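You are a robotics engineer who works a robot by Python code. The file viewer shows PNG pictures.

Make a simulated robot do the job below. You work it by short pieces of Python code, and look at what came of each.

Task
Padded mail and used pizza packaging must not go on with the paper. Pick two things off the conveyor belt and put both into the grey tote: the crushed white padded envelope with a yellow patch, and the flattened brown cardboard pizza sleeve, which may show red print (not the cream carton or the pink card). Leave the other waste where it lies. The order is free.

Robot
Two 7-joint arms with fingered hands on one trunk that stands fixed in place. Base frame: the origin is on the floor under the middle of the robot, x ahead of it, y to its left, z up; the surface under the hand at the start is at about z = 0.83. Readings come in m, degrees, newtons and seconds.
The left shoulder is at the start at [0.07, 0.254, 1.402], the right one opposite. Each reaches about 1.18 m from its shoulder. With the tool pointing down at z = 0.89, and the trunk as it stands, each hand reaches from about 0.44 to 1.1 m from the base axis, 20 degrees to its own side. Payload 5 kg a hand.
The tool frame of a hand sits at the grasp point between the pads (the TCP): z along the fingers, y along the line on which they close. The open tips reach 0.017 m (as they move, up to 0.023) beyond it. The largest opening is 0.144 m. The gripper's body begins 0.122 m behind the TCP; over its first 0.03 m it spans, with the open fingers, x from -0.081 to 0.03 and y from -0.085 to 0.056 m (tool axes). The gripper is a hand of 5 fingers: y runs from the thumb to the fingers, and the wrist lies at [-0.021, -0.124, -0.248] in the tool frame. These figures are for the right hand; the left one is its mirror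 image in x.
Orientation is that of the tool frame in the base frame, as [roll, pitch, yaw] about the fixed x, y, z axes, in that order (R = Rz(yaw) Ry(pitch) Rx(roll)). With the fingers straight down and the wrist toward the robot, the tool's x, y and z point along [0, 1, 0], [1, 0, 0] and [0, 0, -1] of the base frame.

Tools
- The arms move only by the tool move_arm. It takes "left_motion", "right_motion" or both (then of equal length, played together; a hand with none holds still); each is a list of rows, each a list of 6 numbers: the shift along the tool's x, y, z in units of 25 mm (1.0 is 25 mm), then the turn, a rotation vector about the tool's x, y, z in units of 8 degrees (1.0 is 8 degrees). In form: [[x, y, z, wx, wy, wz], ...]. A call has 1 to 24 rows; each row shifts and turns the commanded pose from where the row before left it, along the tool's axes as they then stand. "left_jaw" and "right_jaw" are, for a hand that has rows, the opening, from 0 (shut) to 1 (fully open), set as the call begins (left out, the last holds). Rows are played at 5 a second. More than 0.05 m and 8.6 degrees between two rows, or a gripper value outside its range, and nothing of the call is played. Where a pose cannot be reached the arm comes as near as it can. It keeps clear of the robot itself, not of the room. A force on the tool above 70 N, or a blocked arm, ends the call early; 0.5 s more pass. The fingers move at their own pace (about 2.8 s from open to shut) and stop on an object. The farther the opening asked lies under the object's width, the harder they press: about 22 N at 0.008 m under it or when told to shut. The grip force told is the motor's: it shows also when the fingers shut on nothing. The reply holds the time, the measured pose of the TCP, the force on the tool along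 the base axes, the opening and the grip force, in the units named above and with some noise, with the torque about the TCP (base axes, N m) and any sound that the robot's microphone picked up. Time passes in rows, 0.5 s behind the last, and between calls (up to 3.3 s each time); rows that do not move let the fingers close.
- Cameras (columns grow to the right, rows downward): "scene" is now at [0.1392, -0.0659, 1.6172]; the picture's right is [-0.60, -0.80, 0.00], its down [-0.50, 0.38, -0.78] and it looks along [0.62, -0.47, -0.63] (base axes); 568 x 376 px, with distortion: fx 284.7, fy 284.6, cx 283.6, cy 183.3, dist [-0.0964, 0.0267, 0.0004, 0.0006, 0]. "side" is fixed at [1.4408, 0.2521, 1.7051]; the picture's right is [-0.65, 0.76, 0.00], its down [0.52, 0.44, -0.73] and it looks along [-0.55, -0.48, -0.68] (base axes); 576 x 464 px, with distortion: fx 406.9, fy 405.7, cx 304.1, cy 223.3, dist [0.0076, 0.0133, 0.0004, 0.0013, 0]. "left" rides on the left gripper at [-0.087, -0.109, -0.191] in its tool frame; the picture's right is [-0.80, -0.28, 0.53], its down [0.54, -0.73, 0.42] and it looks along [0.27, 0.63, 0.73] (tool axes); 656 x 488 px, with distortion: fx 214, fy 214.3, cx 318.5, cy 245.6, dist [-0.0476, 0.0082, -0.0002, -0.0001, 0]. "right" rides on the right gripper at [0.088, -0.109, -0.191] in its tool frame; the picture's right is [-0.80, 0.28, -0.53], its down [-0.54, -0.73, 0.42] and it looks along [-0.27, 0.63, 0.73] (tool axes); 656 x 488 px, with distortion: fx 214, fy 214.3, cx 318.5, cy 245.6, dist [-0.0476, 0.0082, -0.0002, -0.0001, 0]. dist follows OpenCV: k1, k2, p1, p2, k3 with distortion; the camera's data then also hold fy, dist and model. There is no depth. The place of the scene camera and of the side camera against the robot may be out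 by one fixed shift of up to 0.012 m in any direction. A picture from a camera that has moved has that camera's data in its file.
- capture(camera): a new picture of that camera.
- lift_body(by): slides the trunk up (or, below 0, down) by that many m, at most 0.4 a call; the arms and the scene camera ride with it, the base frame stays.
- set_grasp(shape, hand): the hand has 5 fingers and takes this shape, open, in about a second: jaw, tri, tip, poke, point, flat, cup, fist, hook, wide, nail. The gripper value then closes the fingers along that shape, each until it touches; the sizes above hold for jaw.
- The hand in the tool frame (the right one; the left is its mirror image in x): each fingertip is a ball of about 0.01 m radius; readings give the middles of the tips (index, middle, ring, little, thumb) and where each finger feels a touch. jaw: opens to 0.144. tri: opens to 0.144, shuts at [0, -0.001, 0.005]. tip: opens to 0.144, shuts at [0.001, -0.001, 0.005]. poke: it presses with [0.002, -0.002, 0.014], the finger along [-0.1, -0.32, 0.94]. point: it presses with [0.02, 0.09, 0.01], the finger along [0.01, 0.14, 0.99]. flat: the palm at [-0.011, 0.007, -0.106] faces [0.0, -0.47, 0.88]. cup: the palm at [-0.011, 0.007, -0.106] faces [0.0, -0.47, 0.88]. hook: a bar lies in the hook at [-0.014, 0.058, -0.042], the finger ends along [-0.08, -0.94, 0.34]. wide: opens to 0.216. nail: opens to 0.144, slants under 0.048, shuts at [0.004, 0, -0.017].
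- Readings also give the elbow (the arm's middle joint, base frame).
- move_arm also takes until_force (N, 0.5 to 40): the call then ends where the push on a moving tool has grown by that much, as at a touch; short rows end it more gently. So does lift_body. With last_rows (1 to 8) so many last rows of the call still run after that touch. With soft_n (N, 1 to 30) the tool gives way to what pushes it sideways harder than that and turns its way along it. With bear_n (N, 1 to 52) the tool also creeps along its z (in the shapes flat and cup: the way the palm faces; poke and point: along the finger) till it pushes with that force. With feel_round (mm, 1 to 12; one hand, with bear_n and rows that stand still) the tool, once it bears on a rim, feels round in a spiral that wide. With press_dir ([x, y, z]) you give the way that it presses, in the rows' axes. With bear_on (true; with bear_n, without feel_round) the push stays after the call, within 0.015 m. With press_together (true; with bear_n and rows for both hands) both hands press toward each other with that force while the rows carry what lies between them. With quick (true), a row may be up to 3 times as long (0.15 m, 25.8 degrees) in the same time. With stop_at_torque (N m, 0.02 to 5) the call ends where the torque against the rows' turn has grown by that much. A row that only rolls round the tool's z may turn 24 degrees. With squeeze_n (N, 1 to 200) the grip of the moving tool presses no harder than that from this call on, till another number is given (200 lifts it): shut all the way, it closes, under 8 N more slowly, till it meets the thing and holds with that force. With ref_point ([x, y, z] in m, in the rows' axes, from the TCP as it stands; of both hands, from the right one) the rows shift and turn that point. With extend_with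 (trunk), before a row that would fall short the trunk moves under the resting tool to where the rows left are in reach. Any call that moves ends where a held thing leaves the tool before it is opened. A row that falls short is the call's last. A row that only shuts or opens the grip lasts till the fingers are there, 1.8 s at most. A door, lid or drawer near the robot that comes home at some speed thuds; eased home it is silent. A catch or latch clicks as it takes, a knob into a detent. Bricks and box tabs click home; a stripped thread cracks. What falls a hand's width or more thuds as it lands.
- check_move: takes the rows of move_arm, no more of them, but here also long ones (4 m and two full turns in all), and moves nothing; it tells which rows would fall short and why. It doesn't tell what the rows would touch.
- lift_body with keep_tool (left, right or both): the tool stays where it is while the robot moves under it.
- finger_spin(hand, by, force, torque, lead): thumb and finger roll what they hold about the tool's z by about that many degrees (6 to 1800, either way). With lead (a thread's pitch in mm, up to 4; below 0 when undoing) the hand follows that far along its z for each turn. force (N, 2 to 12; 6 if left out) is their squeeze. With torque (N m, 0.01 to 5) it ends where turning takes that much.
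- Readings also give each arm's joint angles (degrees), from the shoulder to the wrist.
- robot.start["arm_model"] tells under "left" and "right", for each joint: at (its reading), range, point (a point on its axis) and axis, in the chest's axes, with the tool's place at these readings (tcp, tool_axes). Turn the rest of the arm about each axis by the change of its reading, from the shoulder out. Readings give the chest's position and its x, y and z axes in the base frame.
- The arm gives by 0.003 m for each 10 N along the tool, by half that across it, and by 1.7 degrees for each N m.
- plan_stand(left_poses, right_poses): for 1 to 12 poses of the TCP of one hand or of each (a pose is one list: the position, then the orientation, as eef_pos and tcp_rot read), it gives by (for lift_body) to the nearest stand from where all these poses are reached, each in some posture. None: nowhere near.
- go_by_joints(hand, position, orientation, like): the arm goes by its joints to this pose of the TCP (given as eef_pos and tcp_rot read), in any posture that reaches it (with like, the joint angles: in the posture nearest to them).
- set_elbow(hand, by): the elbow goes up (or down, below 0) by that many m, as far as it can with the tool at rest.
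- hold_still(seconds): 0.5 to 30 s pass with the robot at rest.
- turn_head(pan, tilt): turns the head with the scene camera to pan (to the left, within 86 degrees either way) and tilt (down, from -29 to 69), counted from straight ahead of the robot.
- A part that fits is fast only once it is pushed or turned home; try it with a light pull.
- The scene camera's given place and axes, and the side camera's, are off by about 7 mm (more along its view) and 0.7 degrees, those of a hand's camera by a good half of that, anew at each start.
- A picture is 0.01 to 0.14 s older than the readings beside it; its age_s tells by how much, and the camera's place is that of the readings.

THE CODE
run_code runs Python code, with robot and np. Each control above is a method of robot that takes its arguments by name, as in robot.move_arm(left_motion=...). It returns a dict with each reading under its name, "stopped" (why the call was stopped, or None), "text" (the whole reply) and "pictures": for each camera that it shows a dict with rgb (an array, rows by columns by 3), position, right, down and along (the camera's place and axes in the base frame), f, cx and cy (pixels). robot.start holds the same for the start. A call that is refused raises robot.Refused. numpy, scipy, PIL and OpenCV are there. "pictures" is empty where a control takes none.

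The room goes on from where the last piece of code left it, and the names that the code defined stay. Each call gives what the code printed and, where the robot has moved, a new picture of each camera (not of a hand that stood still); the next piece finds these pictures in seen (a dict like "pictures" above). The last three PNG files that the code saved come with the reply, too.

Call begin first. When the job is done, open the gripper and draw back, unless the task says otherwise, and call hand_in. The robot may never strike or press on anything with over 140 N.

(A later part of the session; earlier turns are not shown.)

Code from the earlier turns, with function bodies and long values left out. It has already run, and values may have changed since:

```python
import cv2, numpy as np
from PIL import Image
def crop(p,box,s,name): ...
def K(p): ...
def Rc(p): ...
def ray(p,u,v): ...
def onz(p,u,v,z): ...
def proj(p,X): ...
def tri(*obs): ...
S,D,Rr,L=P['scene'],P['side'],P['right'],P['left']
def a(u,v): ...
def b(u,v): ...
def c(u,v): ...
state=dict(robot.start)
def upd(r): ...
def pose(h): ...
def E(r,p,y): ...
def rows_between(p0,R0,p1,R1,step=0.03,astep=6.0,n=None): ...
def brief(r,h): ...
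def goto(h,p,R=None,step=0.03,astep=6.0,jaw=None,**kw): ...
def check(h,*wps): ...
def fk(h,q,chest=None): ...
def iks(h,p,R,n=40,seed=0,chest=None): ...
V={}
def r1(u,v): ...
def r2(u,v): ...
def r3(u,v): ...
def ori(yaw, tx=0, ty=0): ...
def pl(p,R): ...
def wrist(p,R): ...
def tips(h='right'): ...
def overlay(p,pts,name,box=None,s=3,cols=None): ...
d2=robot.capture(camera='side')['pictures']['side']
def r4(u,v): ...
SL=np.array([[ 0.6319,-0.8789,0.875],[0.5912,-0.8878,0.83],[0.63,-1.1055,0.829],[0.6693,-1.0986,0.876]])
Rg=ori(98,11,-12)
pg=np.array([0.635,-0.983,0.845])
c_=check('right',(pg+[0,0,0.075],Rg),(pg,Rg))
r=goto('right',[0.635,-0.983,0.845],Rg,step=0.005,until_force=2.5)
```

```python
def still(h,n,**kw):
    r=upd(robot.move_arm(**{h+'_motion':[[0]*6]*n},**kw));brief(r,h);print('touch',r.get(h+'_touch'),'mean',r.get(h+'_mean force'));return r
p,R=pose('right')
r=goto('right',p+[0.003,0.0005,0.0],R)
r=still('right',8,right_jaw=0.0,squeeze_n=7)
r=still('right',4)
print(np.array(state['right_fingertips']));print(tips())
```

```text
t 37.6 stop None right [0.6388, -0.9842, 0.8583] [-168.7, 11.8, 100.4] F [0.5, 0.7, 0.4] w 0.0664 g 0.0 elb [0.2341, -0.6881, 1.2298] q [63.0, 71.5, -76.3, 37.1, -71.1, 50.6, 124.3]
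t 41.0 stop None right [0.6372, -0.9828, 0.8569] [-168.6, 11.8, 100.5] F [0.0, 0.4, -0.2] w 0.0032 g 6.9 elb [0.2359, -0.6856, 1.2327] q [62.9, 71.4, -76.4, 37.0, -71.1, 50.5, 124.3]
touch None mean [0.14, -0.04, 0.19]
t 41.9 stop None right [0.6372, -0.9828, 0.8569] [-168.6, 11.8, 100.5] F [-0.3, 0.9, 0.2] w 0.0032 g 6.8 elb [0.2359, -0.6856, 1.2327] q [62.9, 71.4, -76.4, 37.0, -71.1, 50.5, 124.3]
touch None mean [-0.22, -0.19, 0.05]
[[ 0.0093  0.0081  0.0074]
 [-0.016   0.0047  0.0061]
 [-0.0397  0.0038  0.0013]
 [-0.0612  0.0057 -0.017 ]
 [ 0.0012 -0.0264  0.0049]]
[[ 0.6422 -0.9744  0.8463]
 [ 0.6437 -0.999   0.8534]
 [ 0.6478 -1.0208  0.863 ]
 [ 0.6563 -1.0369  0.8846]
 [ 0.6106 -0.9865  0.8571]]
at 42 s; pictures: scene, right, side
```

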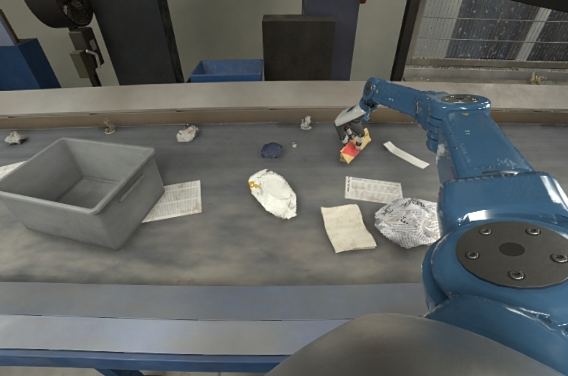

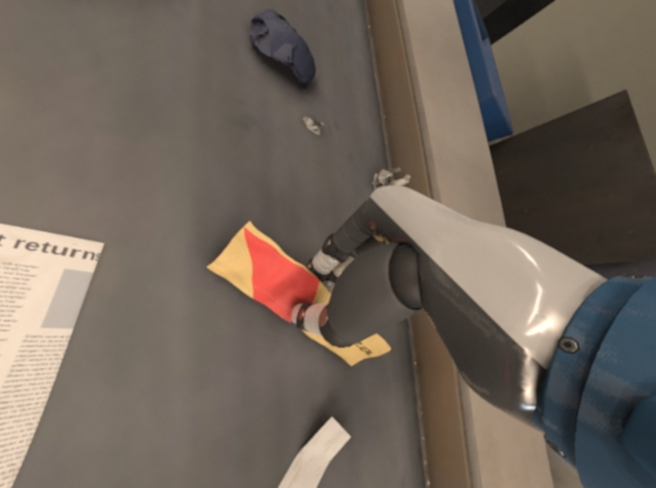

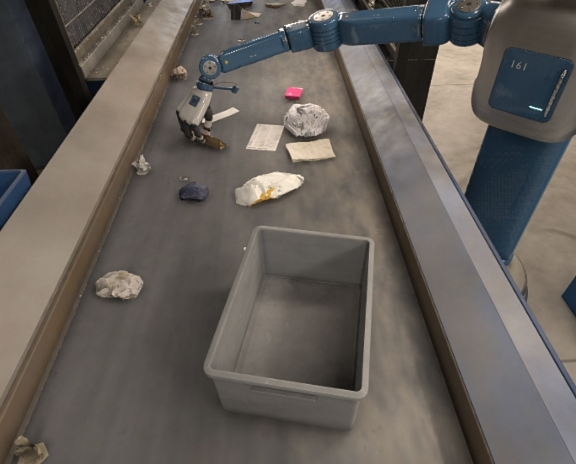

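```python
print(r['text'])
crop(seen['right'],(190,200,410,380),5,'a.png')
crop(seen['scene'],(320,100,390,175),12,'b.png')
crop(seen['side'],(165,95,245,165),12,'c.png')
```

```text
clock: 41.9
left_eef_pos: [0.6767, 0.3802, 1.1703]
left_tcp_rot: [-180.0, -0.2, 89.9]
left_ft_force: [-0.1, 0.5, 0.4]
left_mean force: [0.1, 0.0, -0.02]
left_ft_torque: [0.02, -0.01, 0.01]
left_gripper_width: 0.1436
left_grasp_force: 0.1
left_shape: jaw
left_fingertips: [[-0.0098, 0.0816, 0.0045], [0.0158, 0.0811, 0.0067], [0.0392, 0.0828, 0.0001], [0.0612, 0.08, -0.0269], [-0.0008, -0.0828, 0.0026]]
left_joint angles: [54.9, 62.0, -30.3, 119.9, 62.0, -94.9, 40.3]
left_elbow: [0.2791, 0.6588, 1.1966]
right_eef_pos: [0.6372, -0.9828, 0.8569]
right_tcp_rot: [-168.6, 11.8, 100.5]
right_ft_force: [-0.3, 0.9, 0.2]
right_mean force: [-0.22, -0.19, 0.05]
right_ft_torque: [-0.01, -0.03, -0.01]
right_gripper_width: 0.0032
right_grasp_force: 6.8
right_shape: jaw
right_fingertips: [[0.0093, 0.0081, 0.0074], [-0.016, 0.0047, 0.0061], [-0.0397, 0.0038, 0.0013], [-0.0612, 0.0057, -0.017], [0.0012, -0.0264, 0.0049]]
right_joint angles: [62.9, 71.4, -76.4, 37.0, -71.1, 50.5, 124.3]
right_elbow: [0.2359, -0.6856, 1.2327]
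right joints allow a turn about the tool's z of: [20.0, -10.0]
trunk travel left (down, up): [-0.403, 0.537]
chest position: [0.0058, -0.0029, 1.3053]
chest axes: [[1.0, 0.0, -0.0046], [0.0, 1.0, 0.0015], [0.0046, -0.0015, 1.0]]
head pan, tilt: [-45.1, 40.1]
at 42 s; pictures: a.png, b.png, c.png
```

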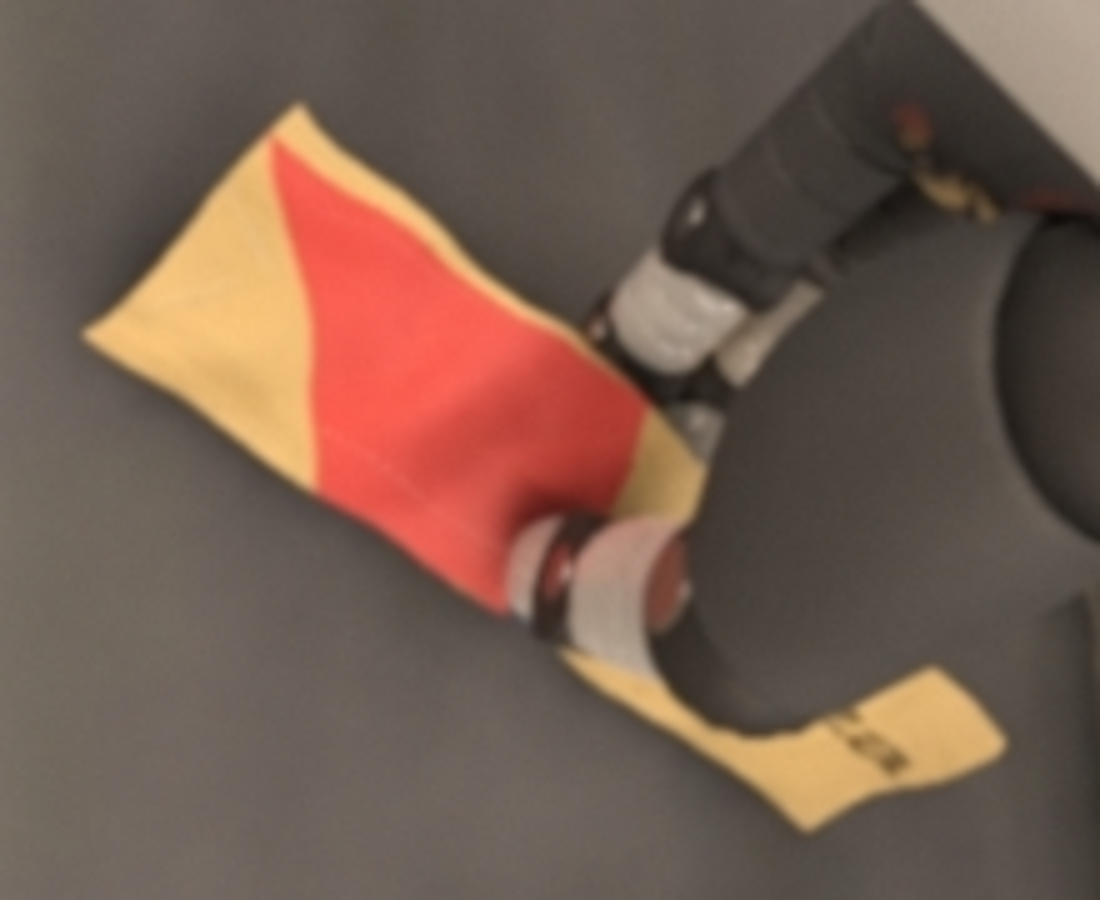

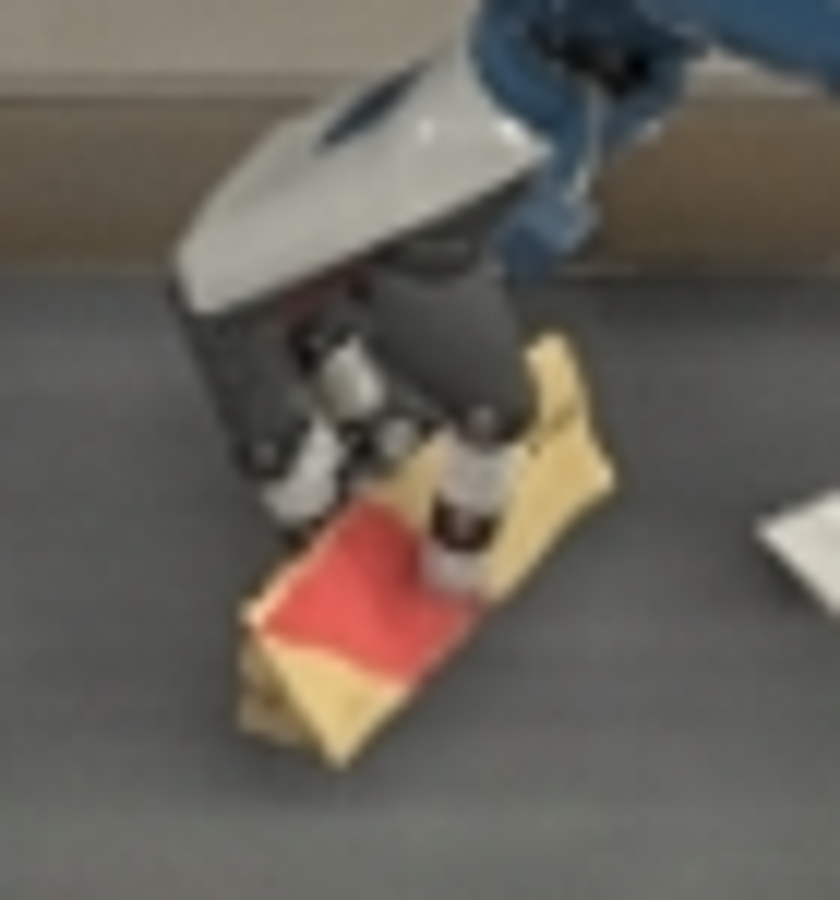

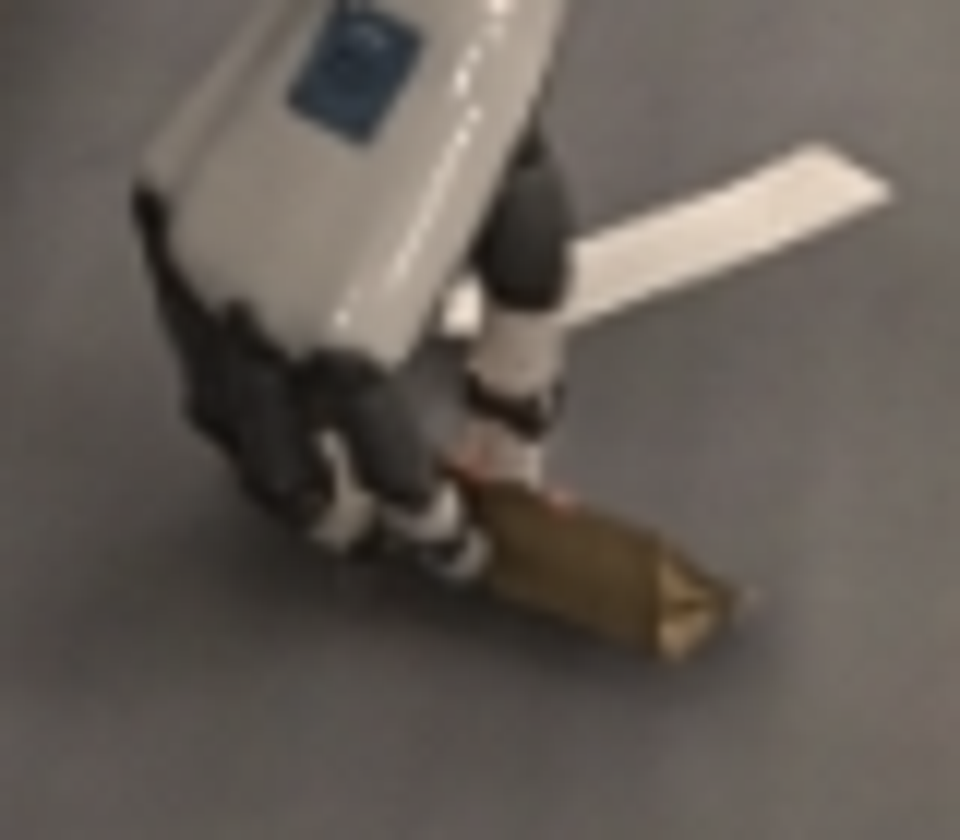

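```python
p,R=pose('right')
r=goto('right',p+[0,0,0.04],R,step=0.005)
r=still('right',3)
print(np.array(state['right_fingertips']))
crop(robot.capture(camera='right')['pictures']['right'],(190,200,410,380),5,'a.png')
crop(robot.capture(camera='scene')['pictures']['scene'],(320,90,390,175),10,'b.png')
crop(robot.capture(camera='side')['pictures']['side'],(165,85,245,165),10,'c.png')
```

```text
t 44.2 stop None right [0.6373, -0.984, 0.8974] [-168.7, 11.8, 100.4] F [0.0, 0.6, -0.2] w 0.0036 g 6.6 elb [0.2245, -0.6974, 1.2508] q [66.6, 73.8, -76.5, 40.6, -74.6, 53.2, 127.4]
t 45.0 stop None right [0.6376, -0.9844, 0.8976] [-168.6, 11.8, 100.5] F [0.5, 0.2, -0.1] w 0.0036 g 7.2 elb [0.2254, -0.6916, 1.2481] q [66.6, 73.7, -76.5, 40.4, -74.6, 53.3, 127.3]
touch None mean [0.44, 0.24, -0.12]
[[ 0.0093  0.0081  0.0074]
 [-0.016   0.0047  0.0061]
 [-0.0397  0.0038  0.0013]
 [-0.0612  0.0057 -0.017 ]
 [ 0.0012 -0.0264  0.0049]]
at 45 s; pictures: scene, right, side, a.png, b.png, c.png
```

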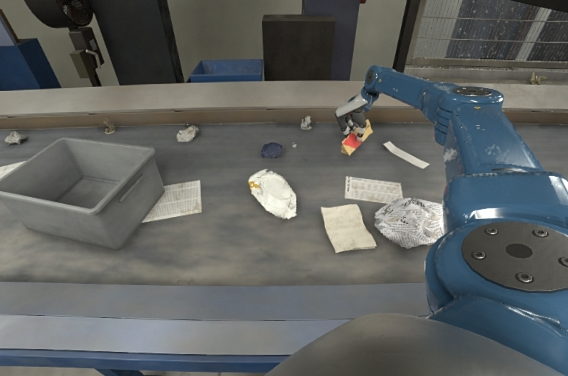

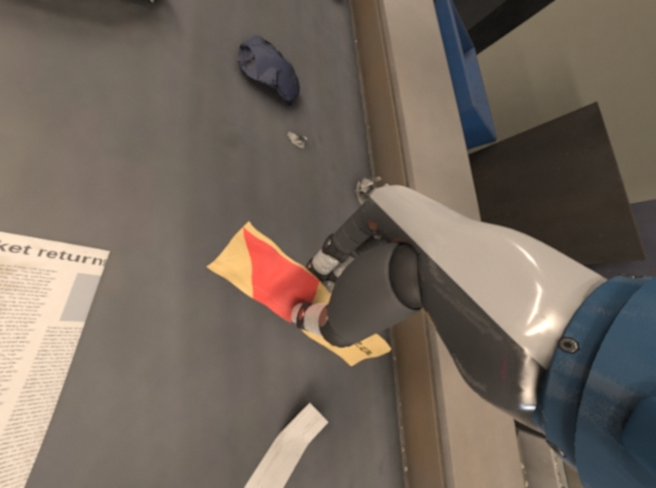

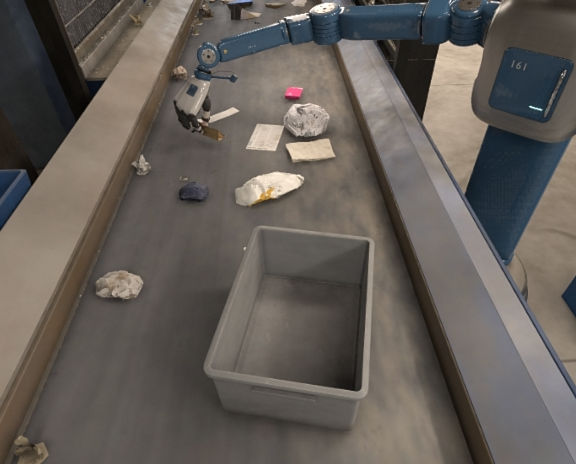

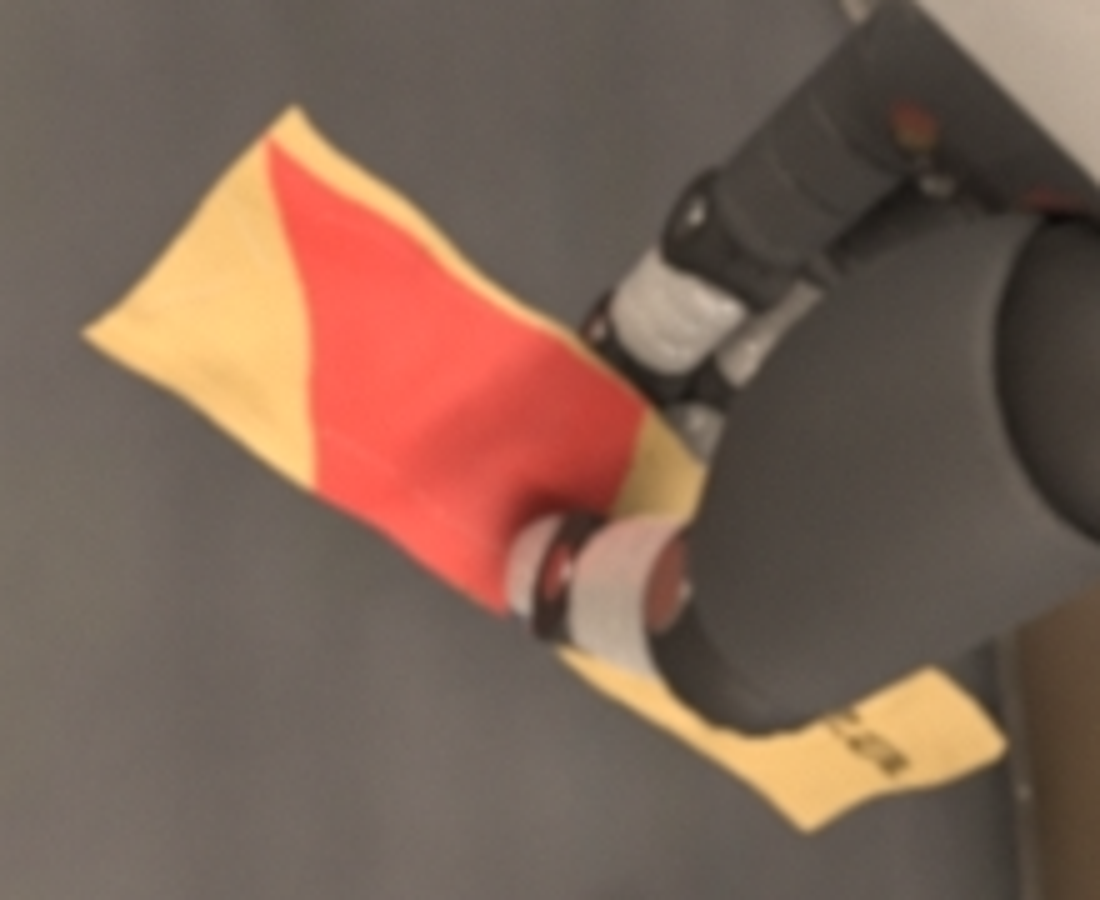

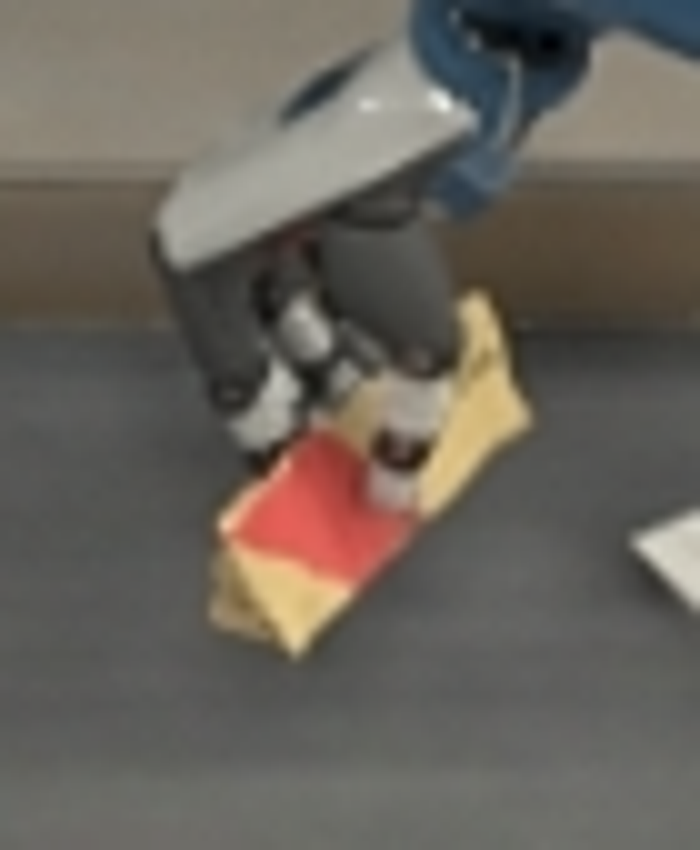

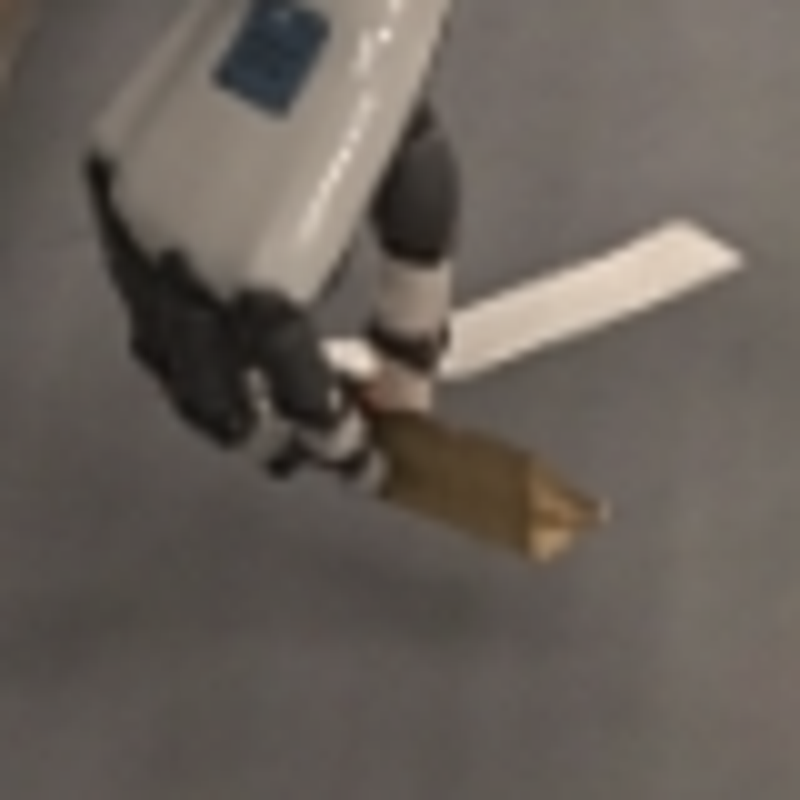

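```python
wps=[([0.635,-0.97,1.0],Rg),([0.68,-0.80,1.10],ori(110,8,-12)),([0.86,-0.33,1.13],ori(145,3,-12))]
c_=check('right',*wps,([1.0,-0.125,1.10],ori(162,2,-14)),([1.0,-0.125,0.885],ori(162,2,-14)))
for p,R in wps:
    r=goto('right',p,R,step=0.02,astep=3)
    if r['stopped']: break
upd(robot.turn_head(pan=-15,tilt=32));
```

```text
every row is in reach
right fingertips at the last pose, as now bent (base frame): [[0.998, -0.116, 0.878], [1.02, -0.125, 0.885], [1.04, -0.133, 0.896], [1.056, -0.136, 0.919], [0.994, -0.15, 0.883]]
t 46.7 stop None right [0.6345, -0.9689, 1.0004] [-168.7, 11.9, 100.5] F [0.6, 0.4, 0.5] w 0.0036 g 6.8 elb [0.1941, -0.7063, 1.2818] q [75.1, 79.2, -74.8, 50.6, -83.8, 61.5, 135.6]
t 49.5 stop None right [0.6812, -0.8048, 1.1024] [-171.8, 12.1, 111.3] F [0.9, -0.4, -0.1] w 0.0036 g 6.8 elb [0.1612, -0.7153, 1.2997] q [79.3, 82.8, -69.5, 76.2, -89.5, 68.3, 148.0]
t 55.5 stop None right [0.8467, -0.3637, 1.1287] [-177.3, 11.7, 142.8] F [-0.2, -0.4, -0.1] w 0.0036 g 7.7 elb [0.366, -0.6187, 1.2882] q [84.1, 55.1, -71.6, 86.7, -90.8, 67.2, 153.7]
t 56.4 stop None right [0.858, -0.3264, 1.131] [-177.3, 11.7, 145.6] F [-0.5, -0.5, 0.0] w 0.0036 g 7.0 elb [0.388, -0.5959, 1.284] q [85.0, 51.1, -71.6, 84.6, -90.6, 68.1, 152.8]
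at 58 s; pictures: scene, right, side
```

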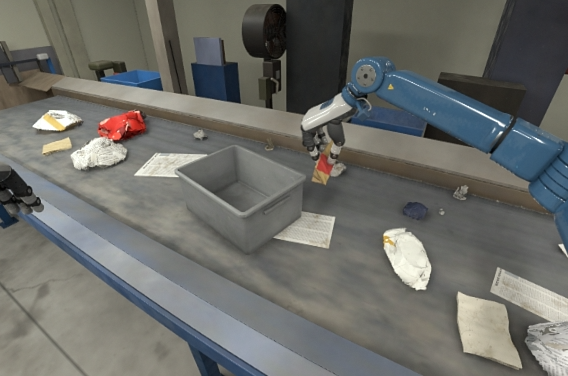

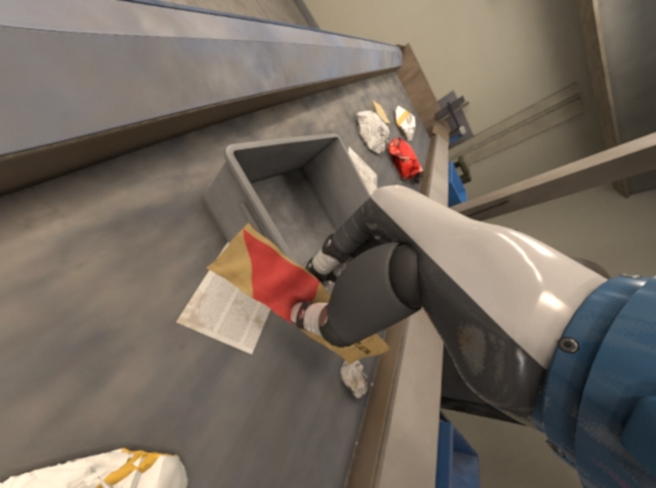

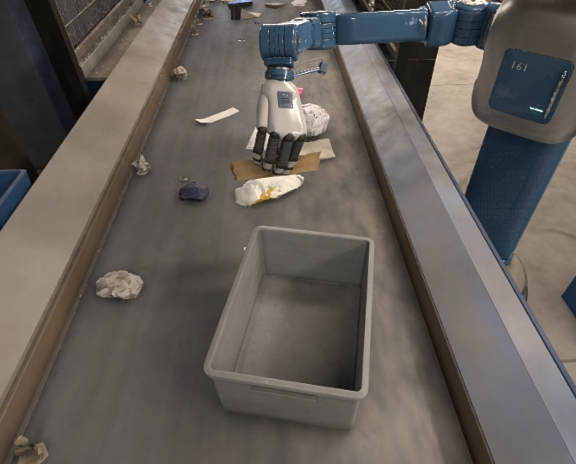

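```python
V['r7']=robot.capture(camera='right')['pictures']['right']
V['l1']=robot.capture(camera='left')['pictures']['left']
crop(V['r7'],(195,115,395,285),6,'a.png')
crop(L,(270,170,480,350),6,'b.png')
crop(D,(190,210,390,440),5,'c.png')
```

```text
at 59 s; pictures: a.png, b.png, c.png
```

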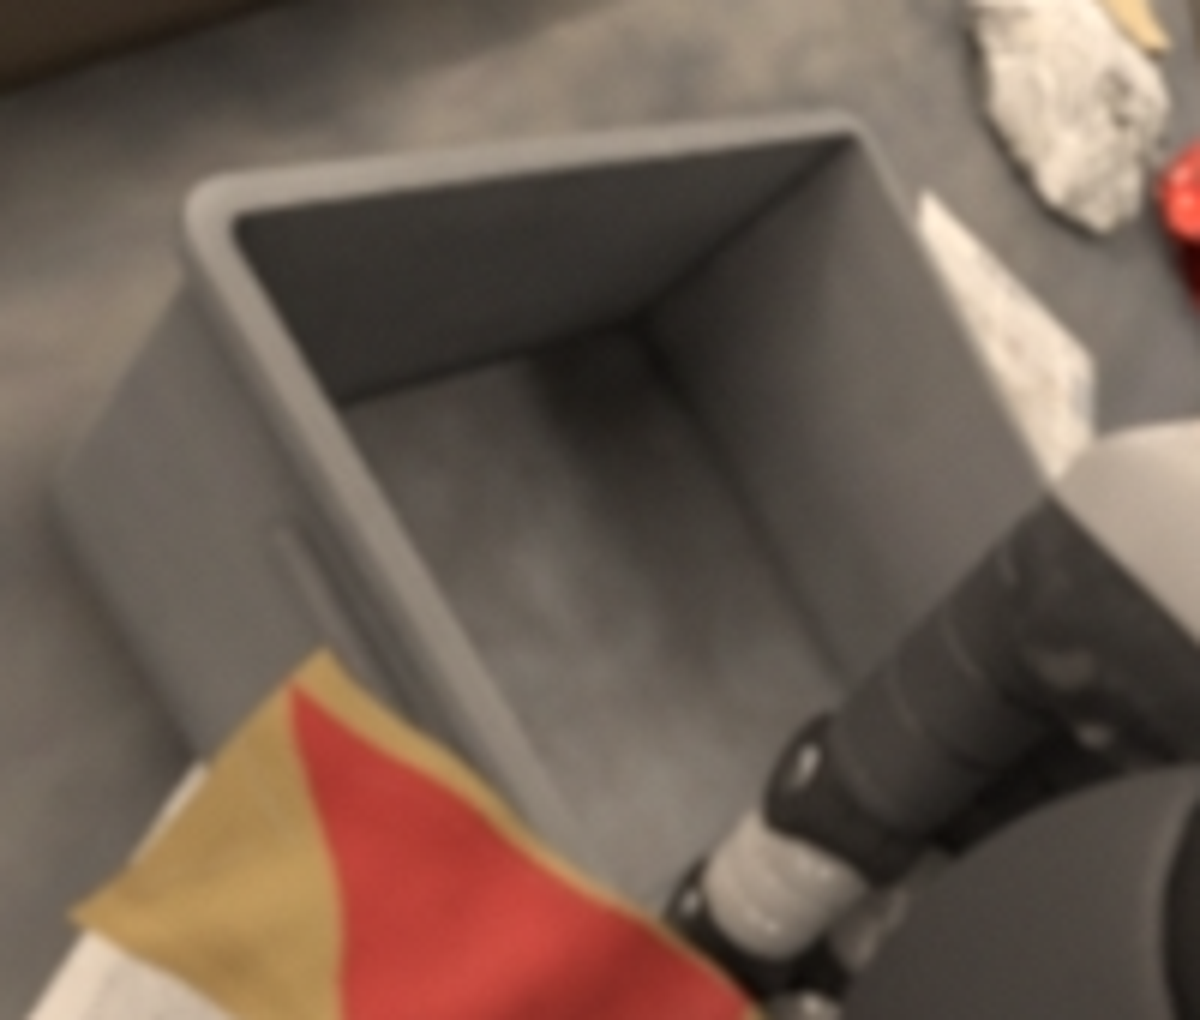

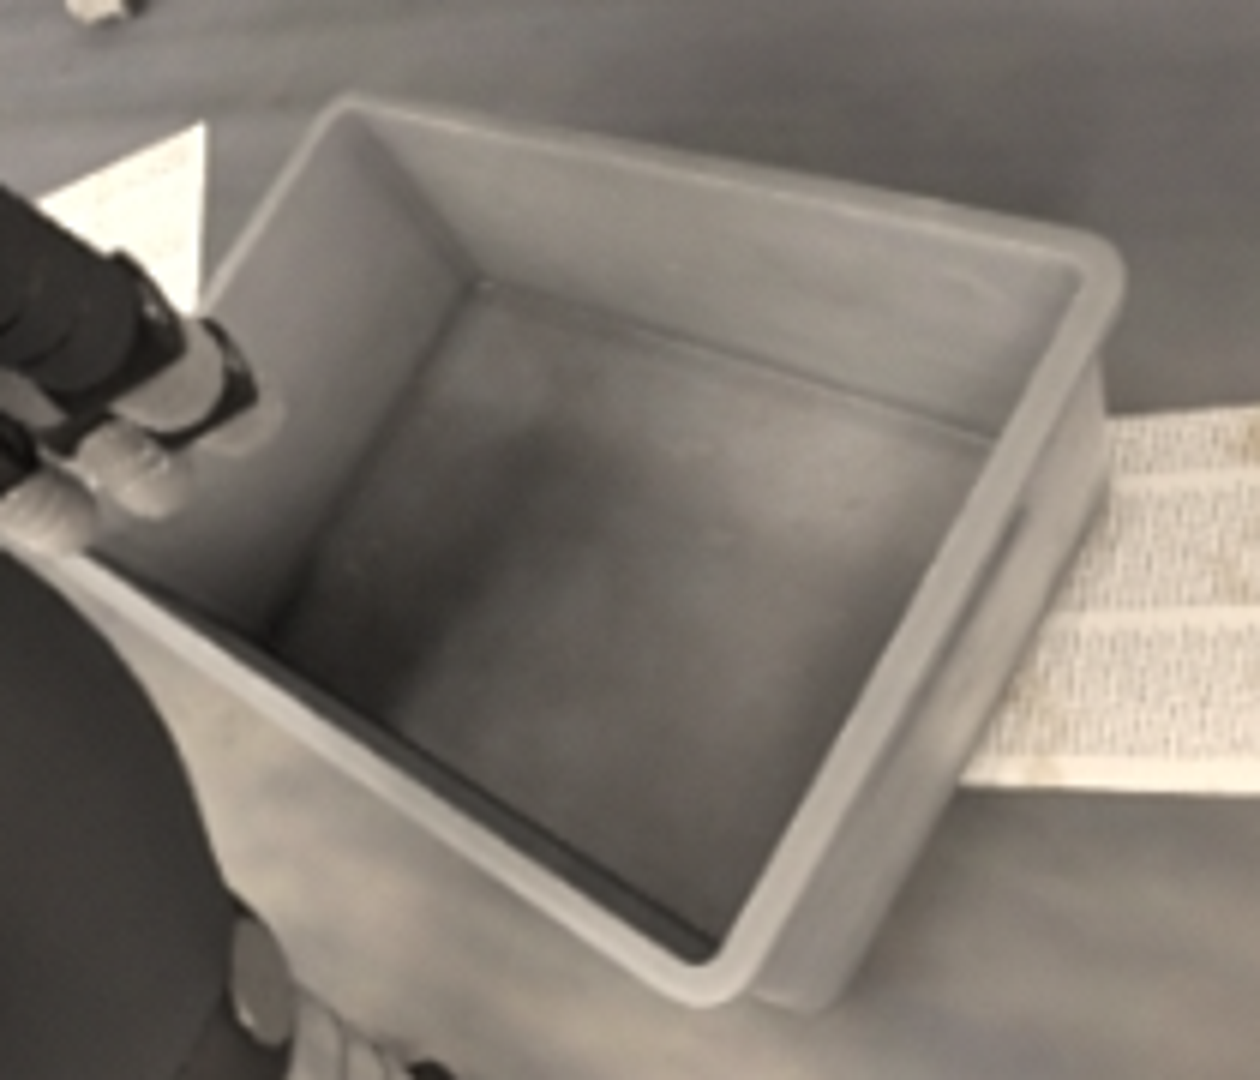

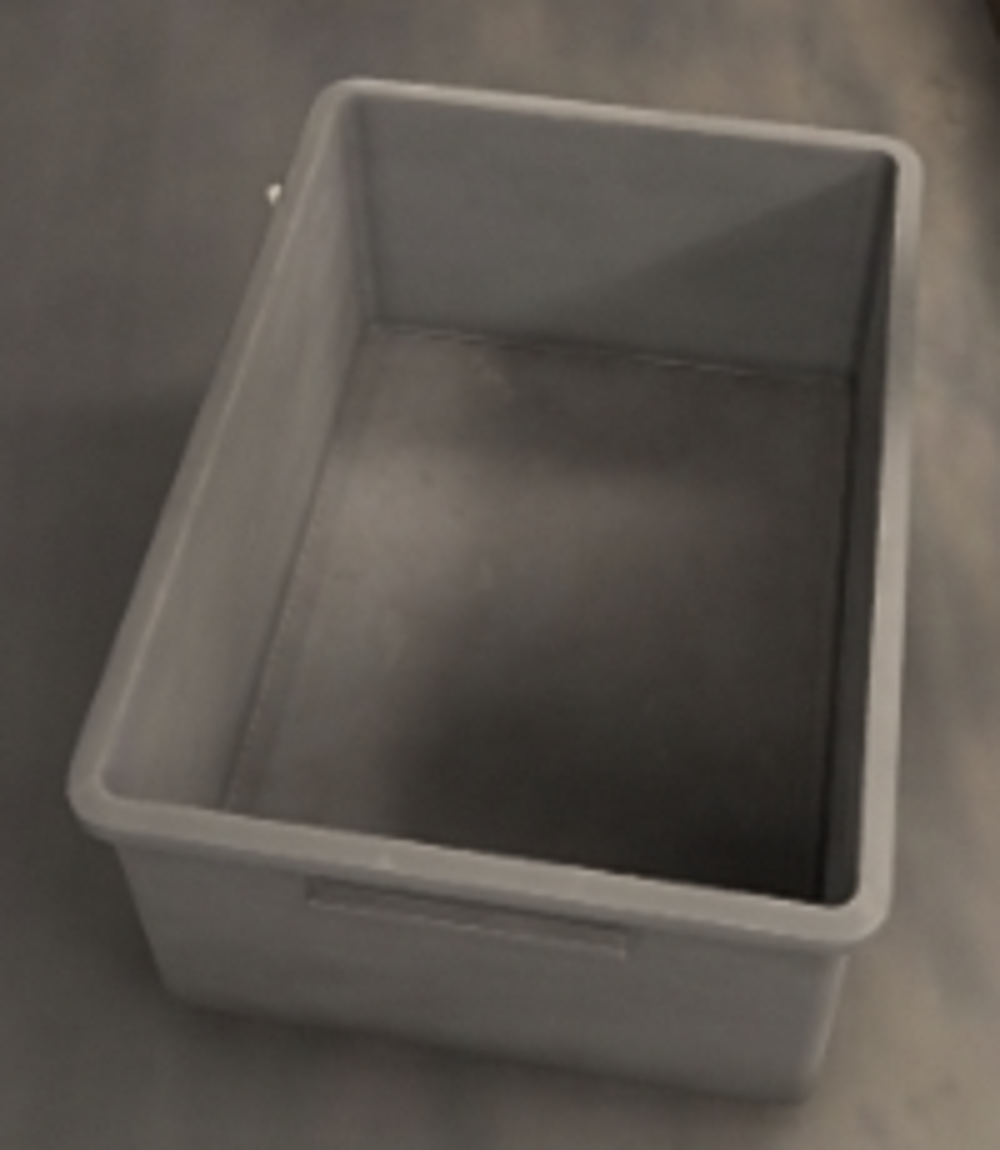

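```python
def r7(u,v): return (V['r7'],195+u/6-.5,115+v/6-.5)
def l0(u,v): return (L,270+u/6-.5,170+v/6-.5)
def d0(u,v): return (D,190+u/5-.5,210+v/5-.5)
print('near-left',tri(r7(234,218),l0(703,968)),tri(r7(234,218),l0(703,968),d0(893,153)))
print('near-right',tri(l0(1083,263),d0(347,95)),onz(*l0(1083,263),1.003))
print('far-left',tri(r7(856,134),d0(853,905)),onz(*r7(856,134),1.003))
print('far-right',tri(l0(350,110),d0(102,792)),onz(*l0(350,110),1.003))
print('side on z',[onz(*d0(*x),1.008) for x in [(893,153),(347,95),(853,905),(102,792)]])
print('floor side',[onz(*d0(*x),0.843) for x in [(853,378),(372,320)]], onz(*l0(478,280),0.835),onz(*r7(640,318),0.835))
# sleeve corners in the tool frame
p,R=pose('right')
```

```text
near-left (array([ 0.8222, -0.0744,  1.0051]), [0.0008, 0.0008]) (array([ 0.8207, -0.0778,  1.0106]), [0.0012, 0.0024, 0.0014])
near-right (array([ 0.9645, -0.305 ,  1.0127]), [0.0003, 0.0003]) [ 0.9701 -0.3083  1.003 ]
far-left (array([1.1316, 0.1159, 1.0016]), [0.0003, 0.0003]) [1.1295 0.1141 1.003 ]
far-right (array([ 1.278 , -0.1112,  1.0092]), [0.0018, 0.0018]) [ 1.2844 -0.109   1.003 ]
side on z [array([ 0.8184, -0.0805,  1.008 ]), array([ 0.9613, -0.3085,  1.008 ]), array([1.1346, 0.1169, 1.008 ]), array([ 1.2782, -0.1137,  1.008 ])]
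floor side [array([ 0.826 , -0.0798,  0.843 ]), array([ 0.9651, -0.3028,  0.843 ])] [ 1.2817 -0.1043  0.835 ] [1.1275 0.1107 0.835 ]
at 59 s; pictures: none, as the robot has not moved
```

```python
TC=np.array([1.0495,-0.095,0]);TU=np.array([0.850,0.527,0]);TV=np.array([-0.527,0.850,0])
def tote(u,v,z): return TC+u*TU+v*TV+np.array([0,0,z])
def clear(X):
    X=np.atleast_2d(X);u=np.abs((X-TC)@TU);v=np.abs((X-TC)@TV);z=X[:,2]
    ins=np.minimum(0.179-u,0.131-v); out=np.maximum(u-0.205,v-0.155)
    dh=np.maximum(np.maximum(ins,out),0);dz=np.maximum(z-1.006,0)
    return np.hypot(dh,dz)
pG=np.array([0.6372,-0.9828,0.8569]);RG=E(-168.6,11.8,100.5)
cs=[onz(V['r7'],195+325/6-.5,115+650/6-.5,0)]
S3=np.vstack([SL,SL[[0,3]]-[0,0,0.045]])+np.array([-0.012,-0.002,0])
S3t=RG.inv().apply(S3-pG);print(S3t)
p,R=pose('right');print(proj(V['r7'],p+R.apply(S3t)).round(0), r7(325,650)[1:],r7(72,915)[1:])
handpts=np.array([[x,y,z] for x in(-0.082,0.034) for y,z in((-0.06,0.01),(0.06,0.01),(0.08,-0.06),(-0.075,-0.06),(0.056,-0.122),(-0.085,-0.122),(0.0,-0.184),(-0.12,-0.184))])
def evalp(p,R,obj):
    p=np.array(p)
    return dict(obj=clear(p+R.apply(obj)).min().round(3),hand=clear(p+R.apply(handpts)).min().round(3),cam=(clear(p+R.apply([0.088,-0.109,-0.191]))[0]-0.025).round(3),wr=(clear(wrist(p,R))[0]-0.055).round(3),reach=np.linalg.norm(wrist(p,R)-np.array([0.07,-0.254,1.305])).round(3),low=(p+R.apply(obj))[:,2].min().round(3))
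for yaw,tx,ty,u,v in [(135,-10,-12,0.04,0),(135,-15,-12,0.06,0),(130,-15,-12,0.07,0),(130,-20,-12,0.09,0),(125,-15,-12,0.08,0),(162,2,-14,-0.06,0)]:
    R=ori(yaw,tx,ty);p=tote(u,v,0.885);print(yaw,tx,ty,u,v,p,{k:float(x) for k,x in evalp(p,R,S3t).items()})
    check('right',(tote(u-0.03,v,1.10),R),(tote(u,v,1.0),R),(p,R))
```

```text
[[ 0.0975 -0.0062 -0.0384]
 [ 0.1054 -0.0382  0.0133]
 [-0.1109 -0.0306  0.0589]
 [-0.1209 -0.0005  0.006 ]
 [ 0.1067  0.0026  0.0048]
 [-0.1117  0.0082  0.0491]]
[[243. 228.]
 [202. 275.]
 [352. 362.]
 [390. 339.]
 [227. 238.]
 [362. 334.]] (248.66666666666666, 222.83333333333331) (206.5, 267.0)
135 -10 -12 0.04 0 [ 1.0835 -0.0739  0.885 ] {'obj': 0.008, 'hand': 0.037, 'cam': 0.022, 'wr': 0.058, 'reach': 0.901, 'low': 0.844}
every row is in reach
right fingertips at the last pose, as now bent (base frame): [[1.085, -0.061, 0.88], [1.1, -0.08, 0.886], [1.114, -0.098, 0.895], [1.124, -0.112, 0.917], [1.066, -0.09, 0.878]]
135 -15 -12 0.06 0 [ 1.1005 -0.0634  0.885 ] {'obj': 0.009, 'hand': 0.037, 'cam': 0.02, 'wr': 0.046, 'reach': 0.908, 'low': 0.841}
right hand would fall short: row 8 (row 8: the arm is stretched; short by 0.009 m and 0.0 degrees; the last pose is in reach with the trunk moved by -0.05 m; with extend_with the robot looks for a place from which the rows are in reach)
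right fingertips at the last pose, as now bent (base frame): [[1.102, -0.05, 0.881], [1.117, -0.069, 0.887], [1.13, -0.088, 0.896], [1.139, -0.103, 0.917], [1.084, -0.079, 0.876]]
130 -15 -12 0.07 0 [ 1.109  -0.0581  0.885 ] {'obj': 0.009, 'hand': 0.041, 'cam': 0.006, 'wr': 0.051, 'reach': 0.91, 'low': 0.841}
right hand would fall short: row 8 (row 8: the arm is stretched; short by 0.017 m and 0.0 degrees; the last pose is in reach with the trunk moved by -0.05 m; with extend_with the robot looks for a place from which the rows are in reach)
right fingertips at the last pose, as now bent (base frame): [[1.111, -0.045, 0.881], [1.125, -0.066, 0.887], [1.136, -0.086, 0.896], [1.144, -0.101, 0.917], [1.091, -0.072, 0.876]]
130 -20 -12 0.09 0 [ 1.126  -0.0476  0.885 ] {'obj': 0.009, 'hand': 0.024, 'cam': 0.004, 'wr': 0.04, 'reach': 0.917, 'low': 0.839}
right hand would fall short: row 8 (row 8: the arm is stretched; short by 0.05 m and 0.0 degrees; the last pose is in reach with the trunk moved by -0.05 m; with extend_with the robot looks for a place from which the rows are in reach)
right fingertips at the last pose, as now bent (base frame): [[1.129, -0.035, 0.881], [1.142, -0.055, 0.887], [1.153, -0.076, 0.896], [1.159, -0.092, 0.917], [1.109, -0.061, 0.874]]
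125 -15 -12 0.08 0 [ 1.1175 -0.0528  0.885 ] {'obj': 0.009, 'hand': 0.038, 'cam': -0.006, 'wr': 0.058, 'reach': 0.913, 'low': 0.841}
right hand would fall short: row 8 (row 8: the arm is stretched; short by 0.034 m and 0.0 degrees; the last pose is in reach with the trunk moved by -0.05 m; with extend_with the robot looks for a place from which the rows are in reach)
right fingertips at the last pose, as now bent (base frame): [[1.121, -0.041, 0.881], [1.133, -0.062, 0.887], [1.142, -0.083, 0.896], [1.148, -0.099, 0.917], [1.098, -0.065, 0.876]]
162 2 -14 -0.06 0 [ 0.9985 -0.1266  0.885 ] {'obj': 0.018, 'hand': 0.017, 'cam': 0.025, 'wr': 0.074, 'reach': 0.872, 'low': 0.848}
every row is in reach
right fingertips at the last pose, as now bent (base frame): [[0.994, -0.117, 0.878], [1.017, -0.125, 0.885], [1.037, -0.133, 0.896], [1.053, -0.136, 0.918], [0.991, -0.15, 0.883]]
at 59 s; pictures: scene, side
```

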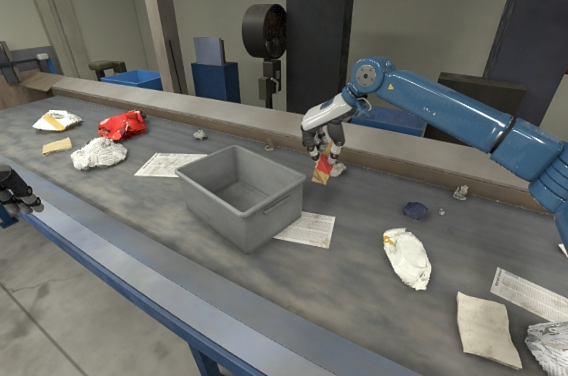

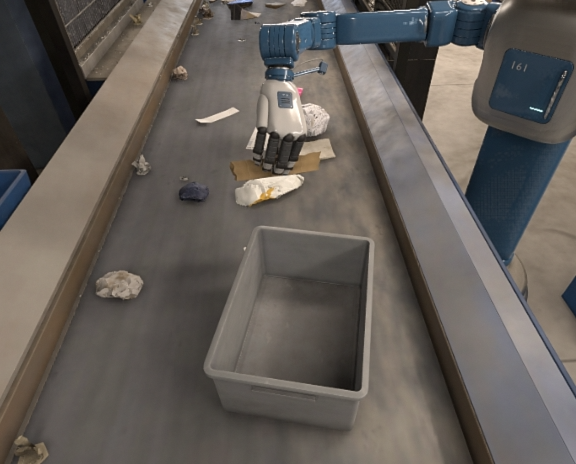

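```python
best=[]
for yaw in range(135,181,5):
  for tx in (-15,-10,-5,0):
    for ty in (-12,-15):
      R=ori(yaw,tx,ty)
      for u in np.arange(-0.06,0.06,0.01):
        for v in (0,0.005,0.01,0.015):
          e=evalp(tote(u,v,0.885),R,S3t)
          if e['reach']<0.89 and min(e['obj'],e['hand'],e['cam'])>=0.021: best.append((round(u,3),v,yaw,tx,ty,{k:float(x) for k,x in e.items()}))
best.sort(key=lambda x:-x[0])
for x in best[:8]: print(x)
u,v,yaw,tx,ty,_=best[0]
Rp=ori(yaw,tx,ty);pp=tote(u,v,0.885)
c_=check('right',(tote(u,v,1.09),Rp),(pp,Rp))
if 'every row' in c_['text']:
    r=goto('right',tote(u,v,1.09),Rp,step=0.02,astep=3)
```

```text
(np.float64(0.0), 0.015, 145, 0, -15, {'obj': 0.021, 'hand': 0.035, 'cam': 0.023, 'wr': 0.078, 'reach': 0.887, 'low': 0.845})
(np.float64(-0.02), 0.015, 150, 0, -12, {'obj': 0.024, 'hand': 0.038, 'cam': 0.023, 'wr': 0.076, 'reach': 0.886, 'low': 0.85})
(np.float64(-0.03), 0.015, 150, 0, -12, {'obj': 0.024, 'hand': 0.038, 'cam': 0.023, 'wr': 0.073, 'reach': 0.877, 'low': 0.85})
(np.float64(-0.03), 0.01, 155, 0, -12, {'obj': 0.023, 'hand': 0.039, 'cam': 0.023, 'wr': 0.074, 'reach': 0.887, 'low': 0.85})
(np.float64(-0.03), 0.015, 155, 0, -12, {'obj': 0.028, 'hand': 0.034, 'cam': 0.023, 'wr': 0.074, 'reach': 0.885, 'low': 0.85})
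(np.float64(-0.04), 0.015, 150, 0, -12, {'obj': 0.024, 'hand': 0.036, 'cam': 0.023, 'wr': 0.072, 'reach': 0.868, 'low': 0.85})
(np.float64(-0.04), 0.01, 155, 0, -12, {'obj': 0.023, 'hand': 0.036, 'cam': 0.023, 'wr': 0.072, 'reach': 0.878, 'low': 0.85})
(np.float64(-0.04), 0.015, 155, 0, -12, {'obj': 0.028, 'hand': 0.034, 'cam': 0.023, 'wr': 0.072, 'reach': 0.876, 'low': 0.85})
every row is in reach
right fingertips at the last pose, as now bent (base frame): [[1.04, -0.071, 0.878], [1.059, -0.086, 0.886], [1.076, -0.1, 0.897], [1.09, -0.107, 0.919], [1.027, -0.102, 0.882]]
t 62.9 stop None right [1.0432, -0.0796, 1.092] [-180.0, 14.8, 145.0] F [0.2, -0.3, 0.2] w 0.0036 g 6.6 elb [0.5322, -0.3338, 1.2861] q [87.0, 13.6, -73.7, 43.0, -97.7, 58.9, 146.8]
at 63 s; pictures: scene, right, side
```

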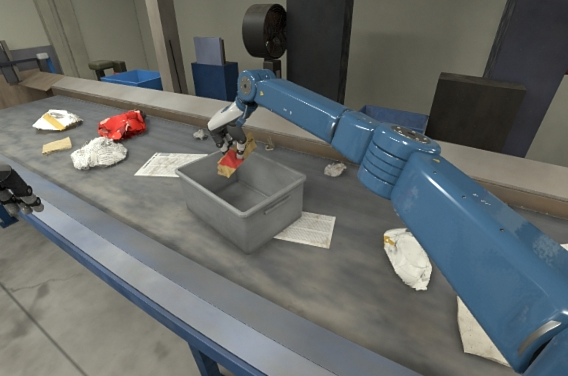

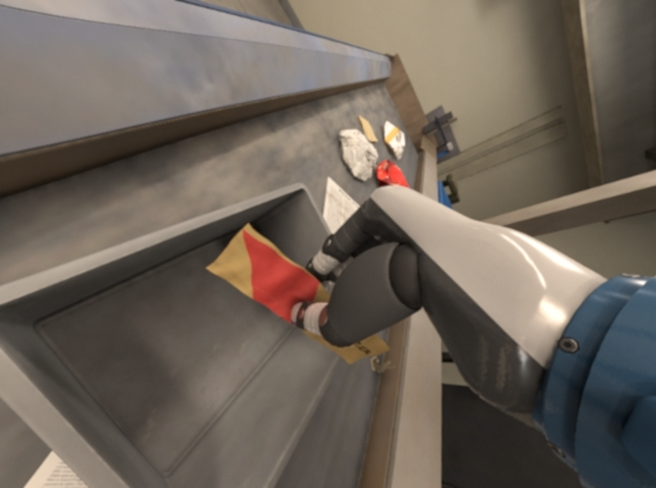

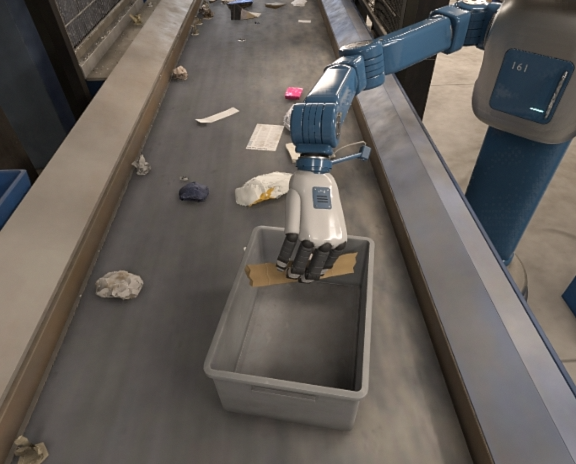

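```python
r=goto('right',tote(u,v,0.93),Rp,step=0.01,until_force=3)
p,R=pose('right')
TP=np.array([tote(a_,b_,1.006) for a_ in(-.187,.187) for b_ in (-.135,.135)]+[tote(a_,b_,.835) for a_ in(-.178,.178) for b_ in (-.131,.131)])
overlay(robot.capture(camera='right')['pictures']['right'],TP,'a.png',None,2)
crop(robot.capture(camera='side')['pictures']['side'],(190,150,410,440),4,'b.png')
```

```text
t 70.6 stop None right [1.0409, -0.0855, 0.9311] [-180.0, 14.9, 145.0] F [-0.4, 0.1, -0.9] w 0.0036 g 6.7 elb [0.5234, -0.3234, 1.2073] q [77.0, 12.8, -74.9, 40.4, -99.2, 48.9, 142.8]
at 72 s; pictures: scene, right, side, a.png, b.png
```

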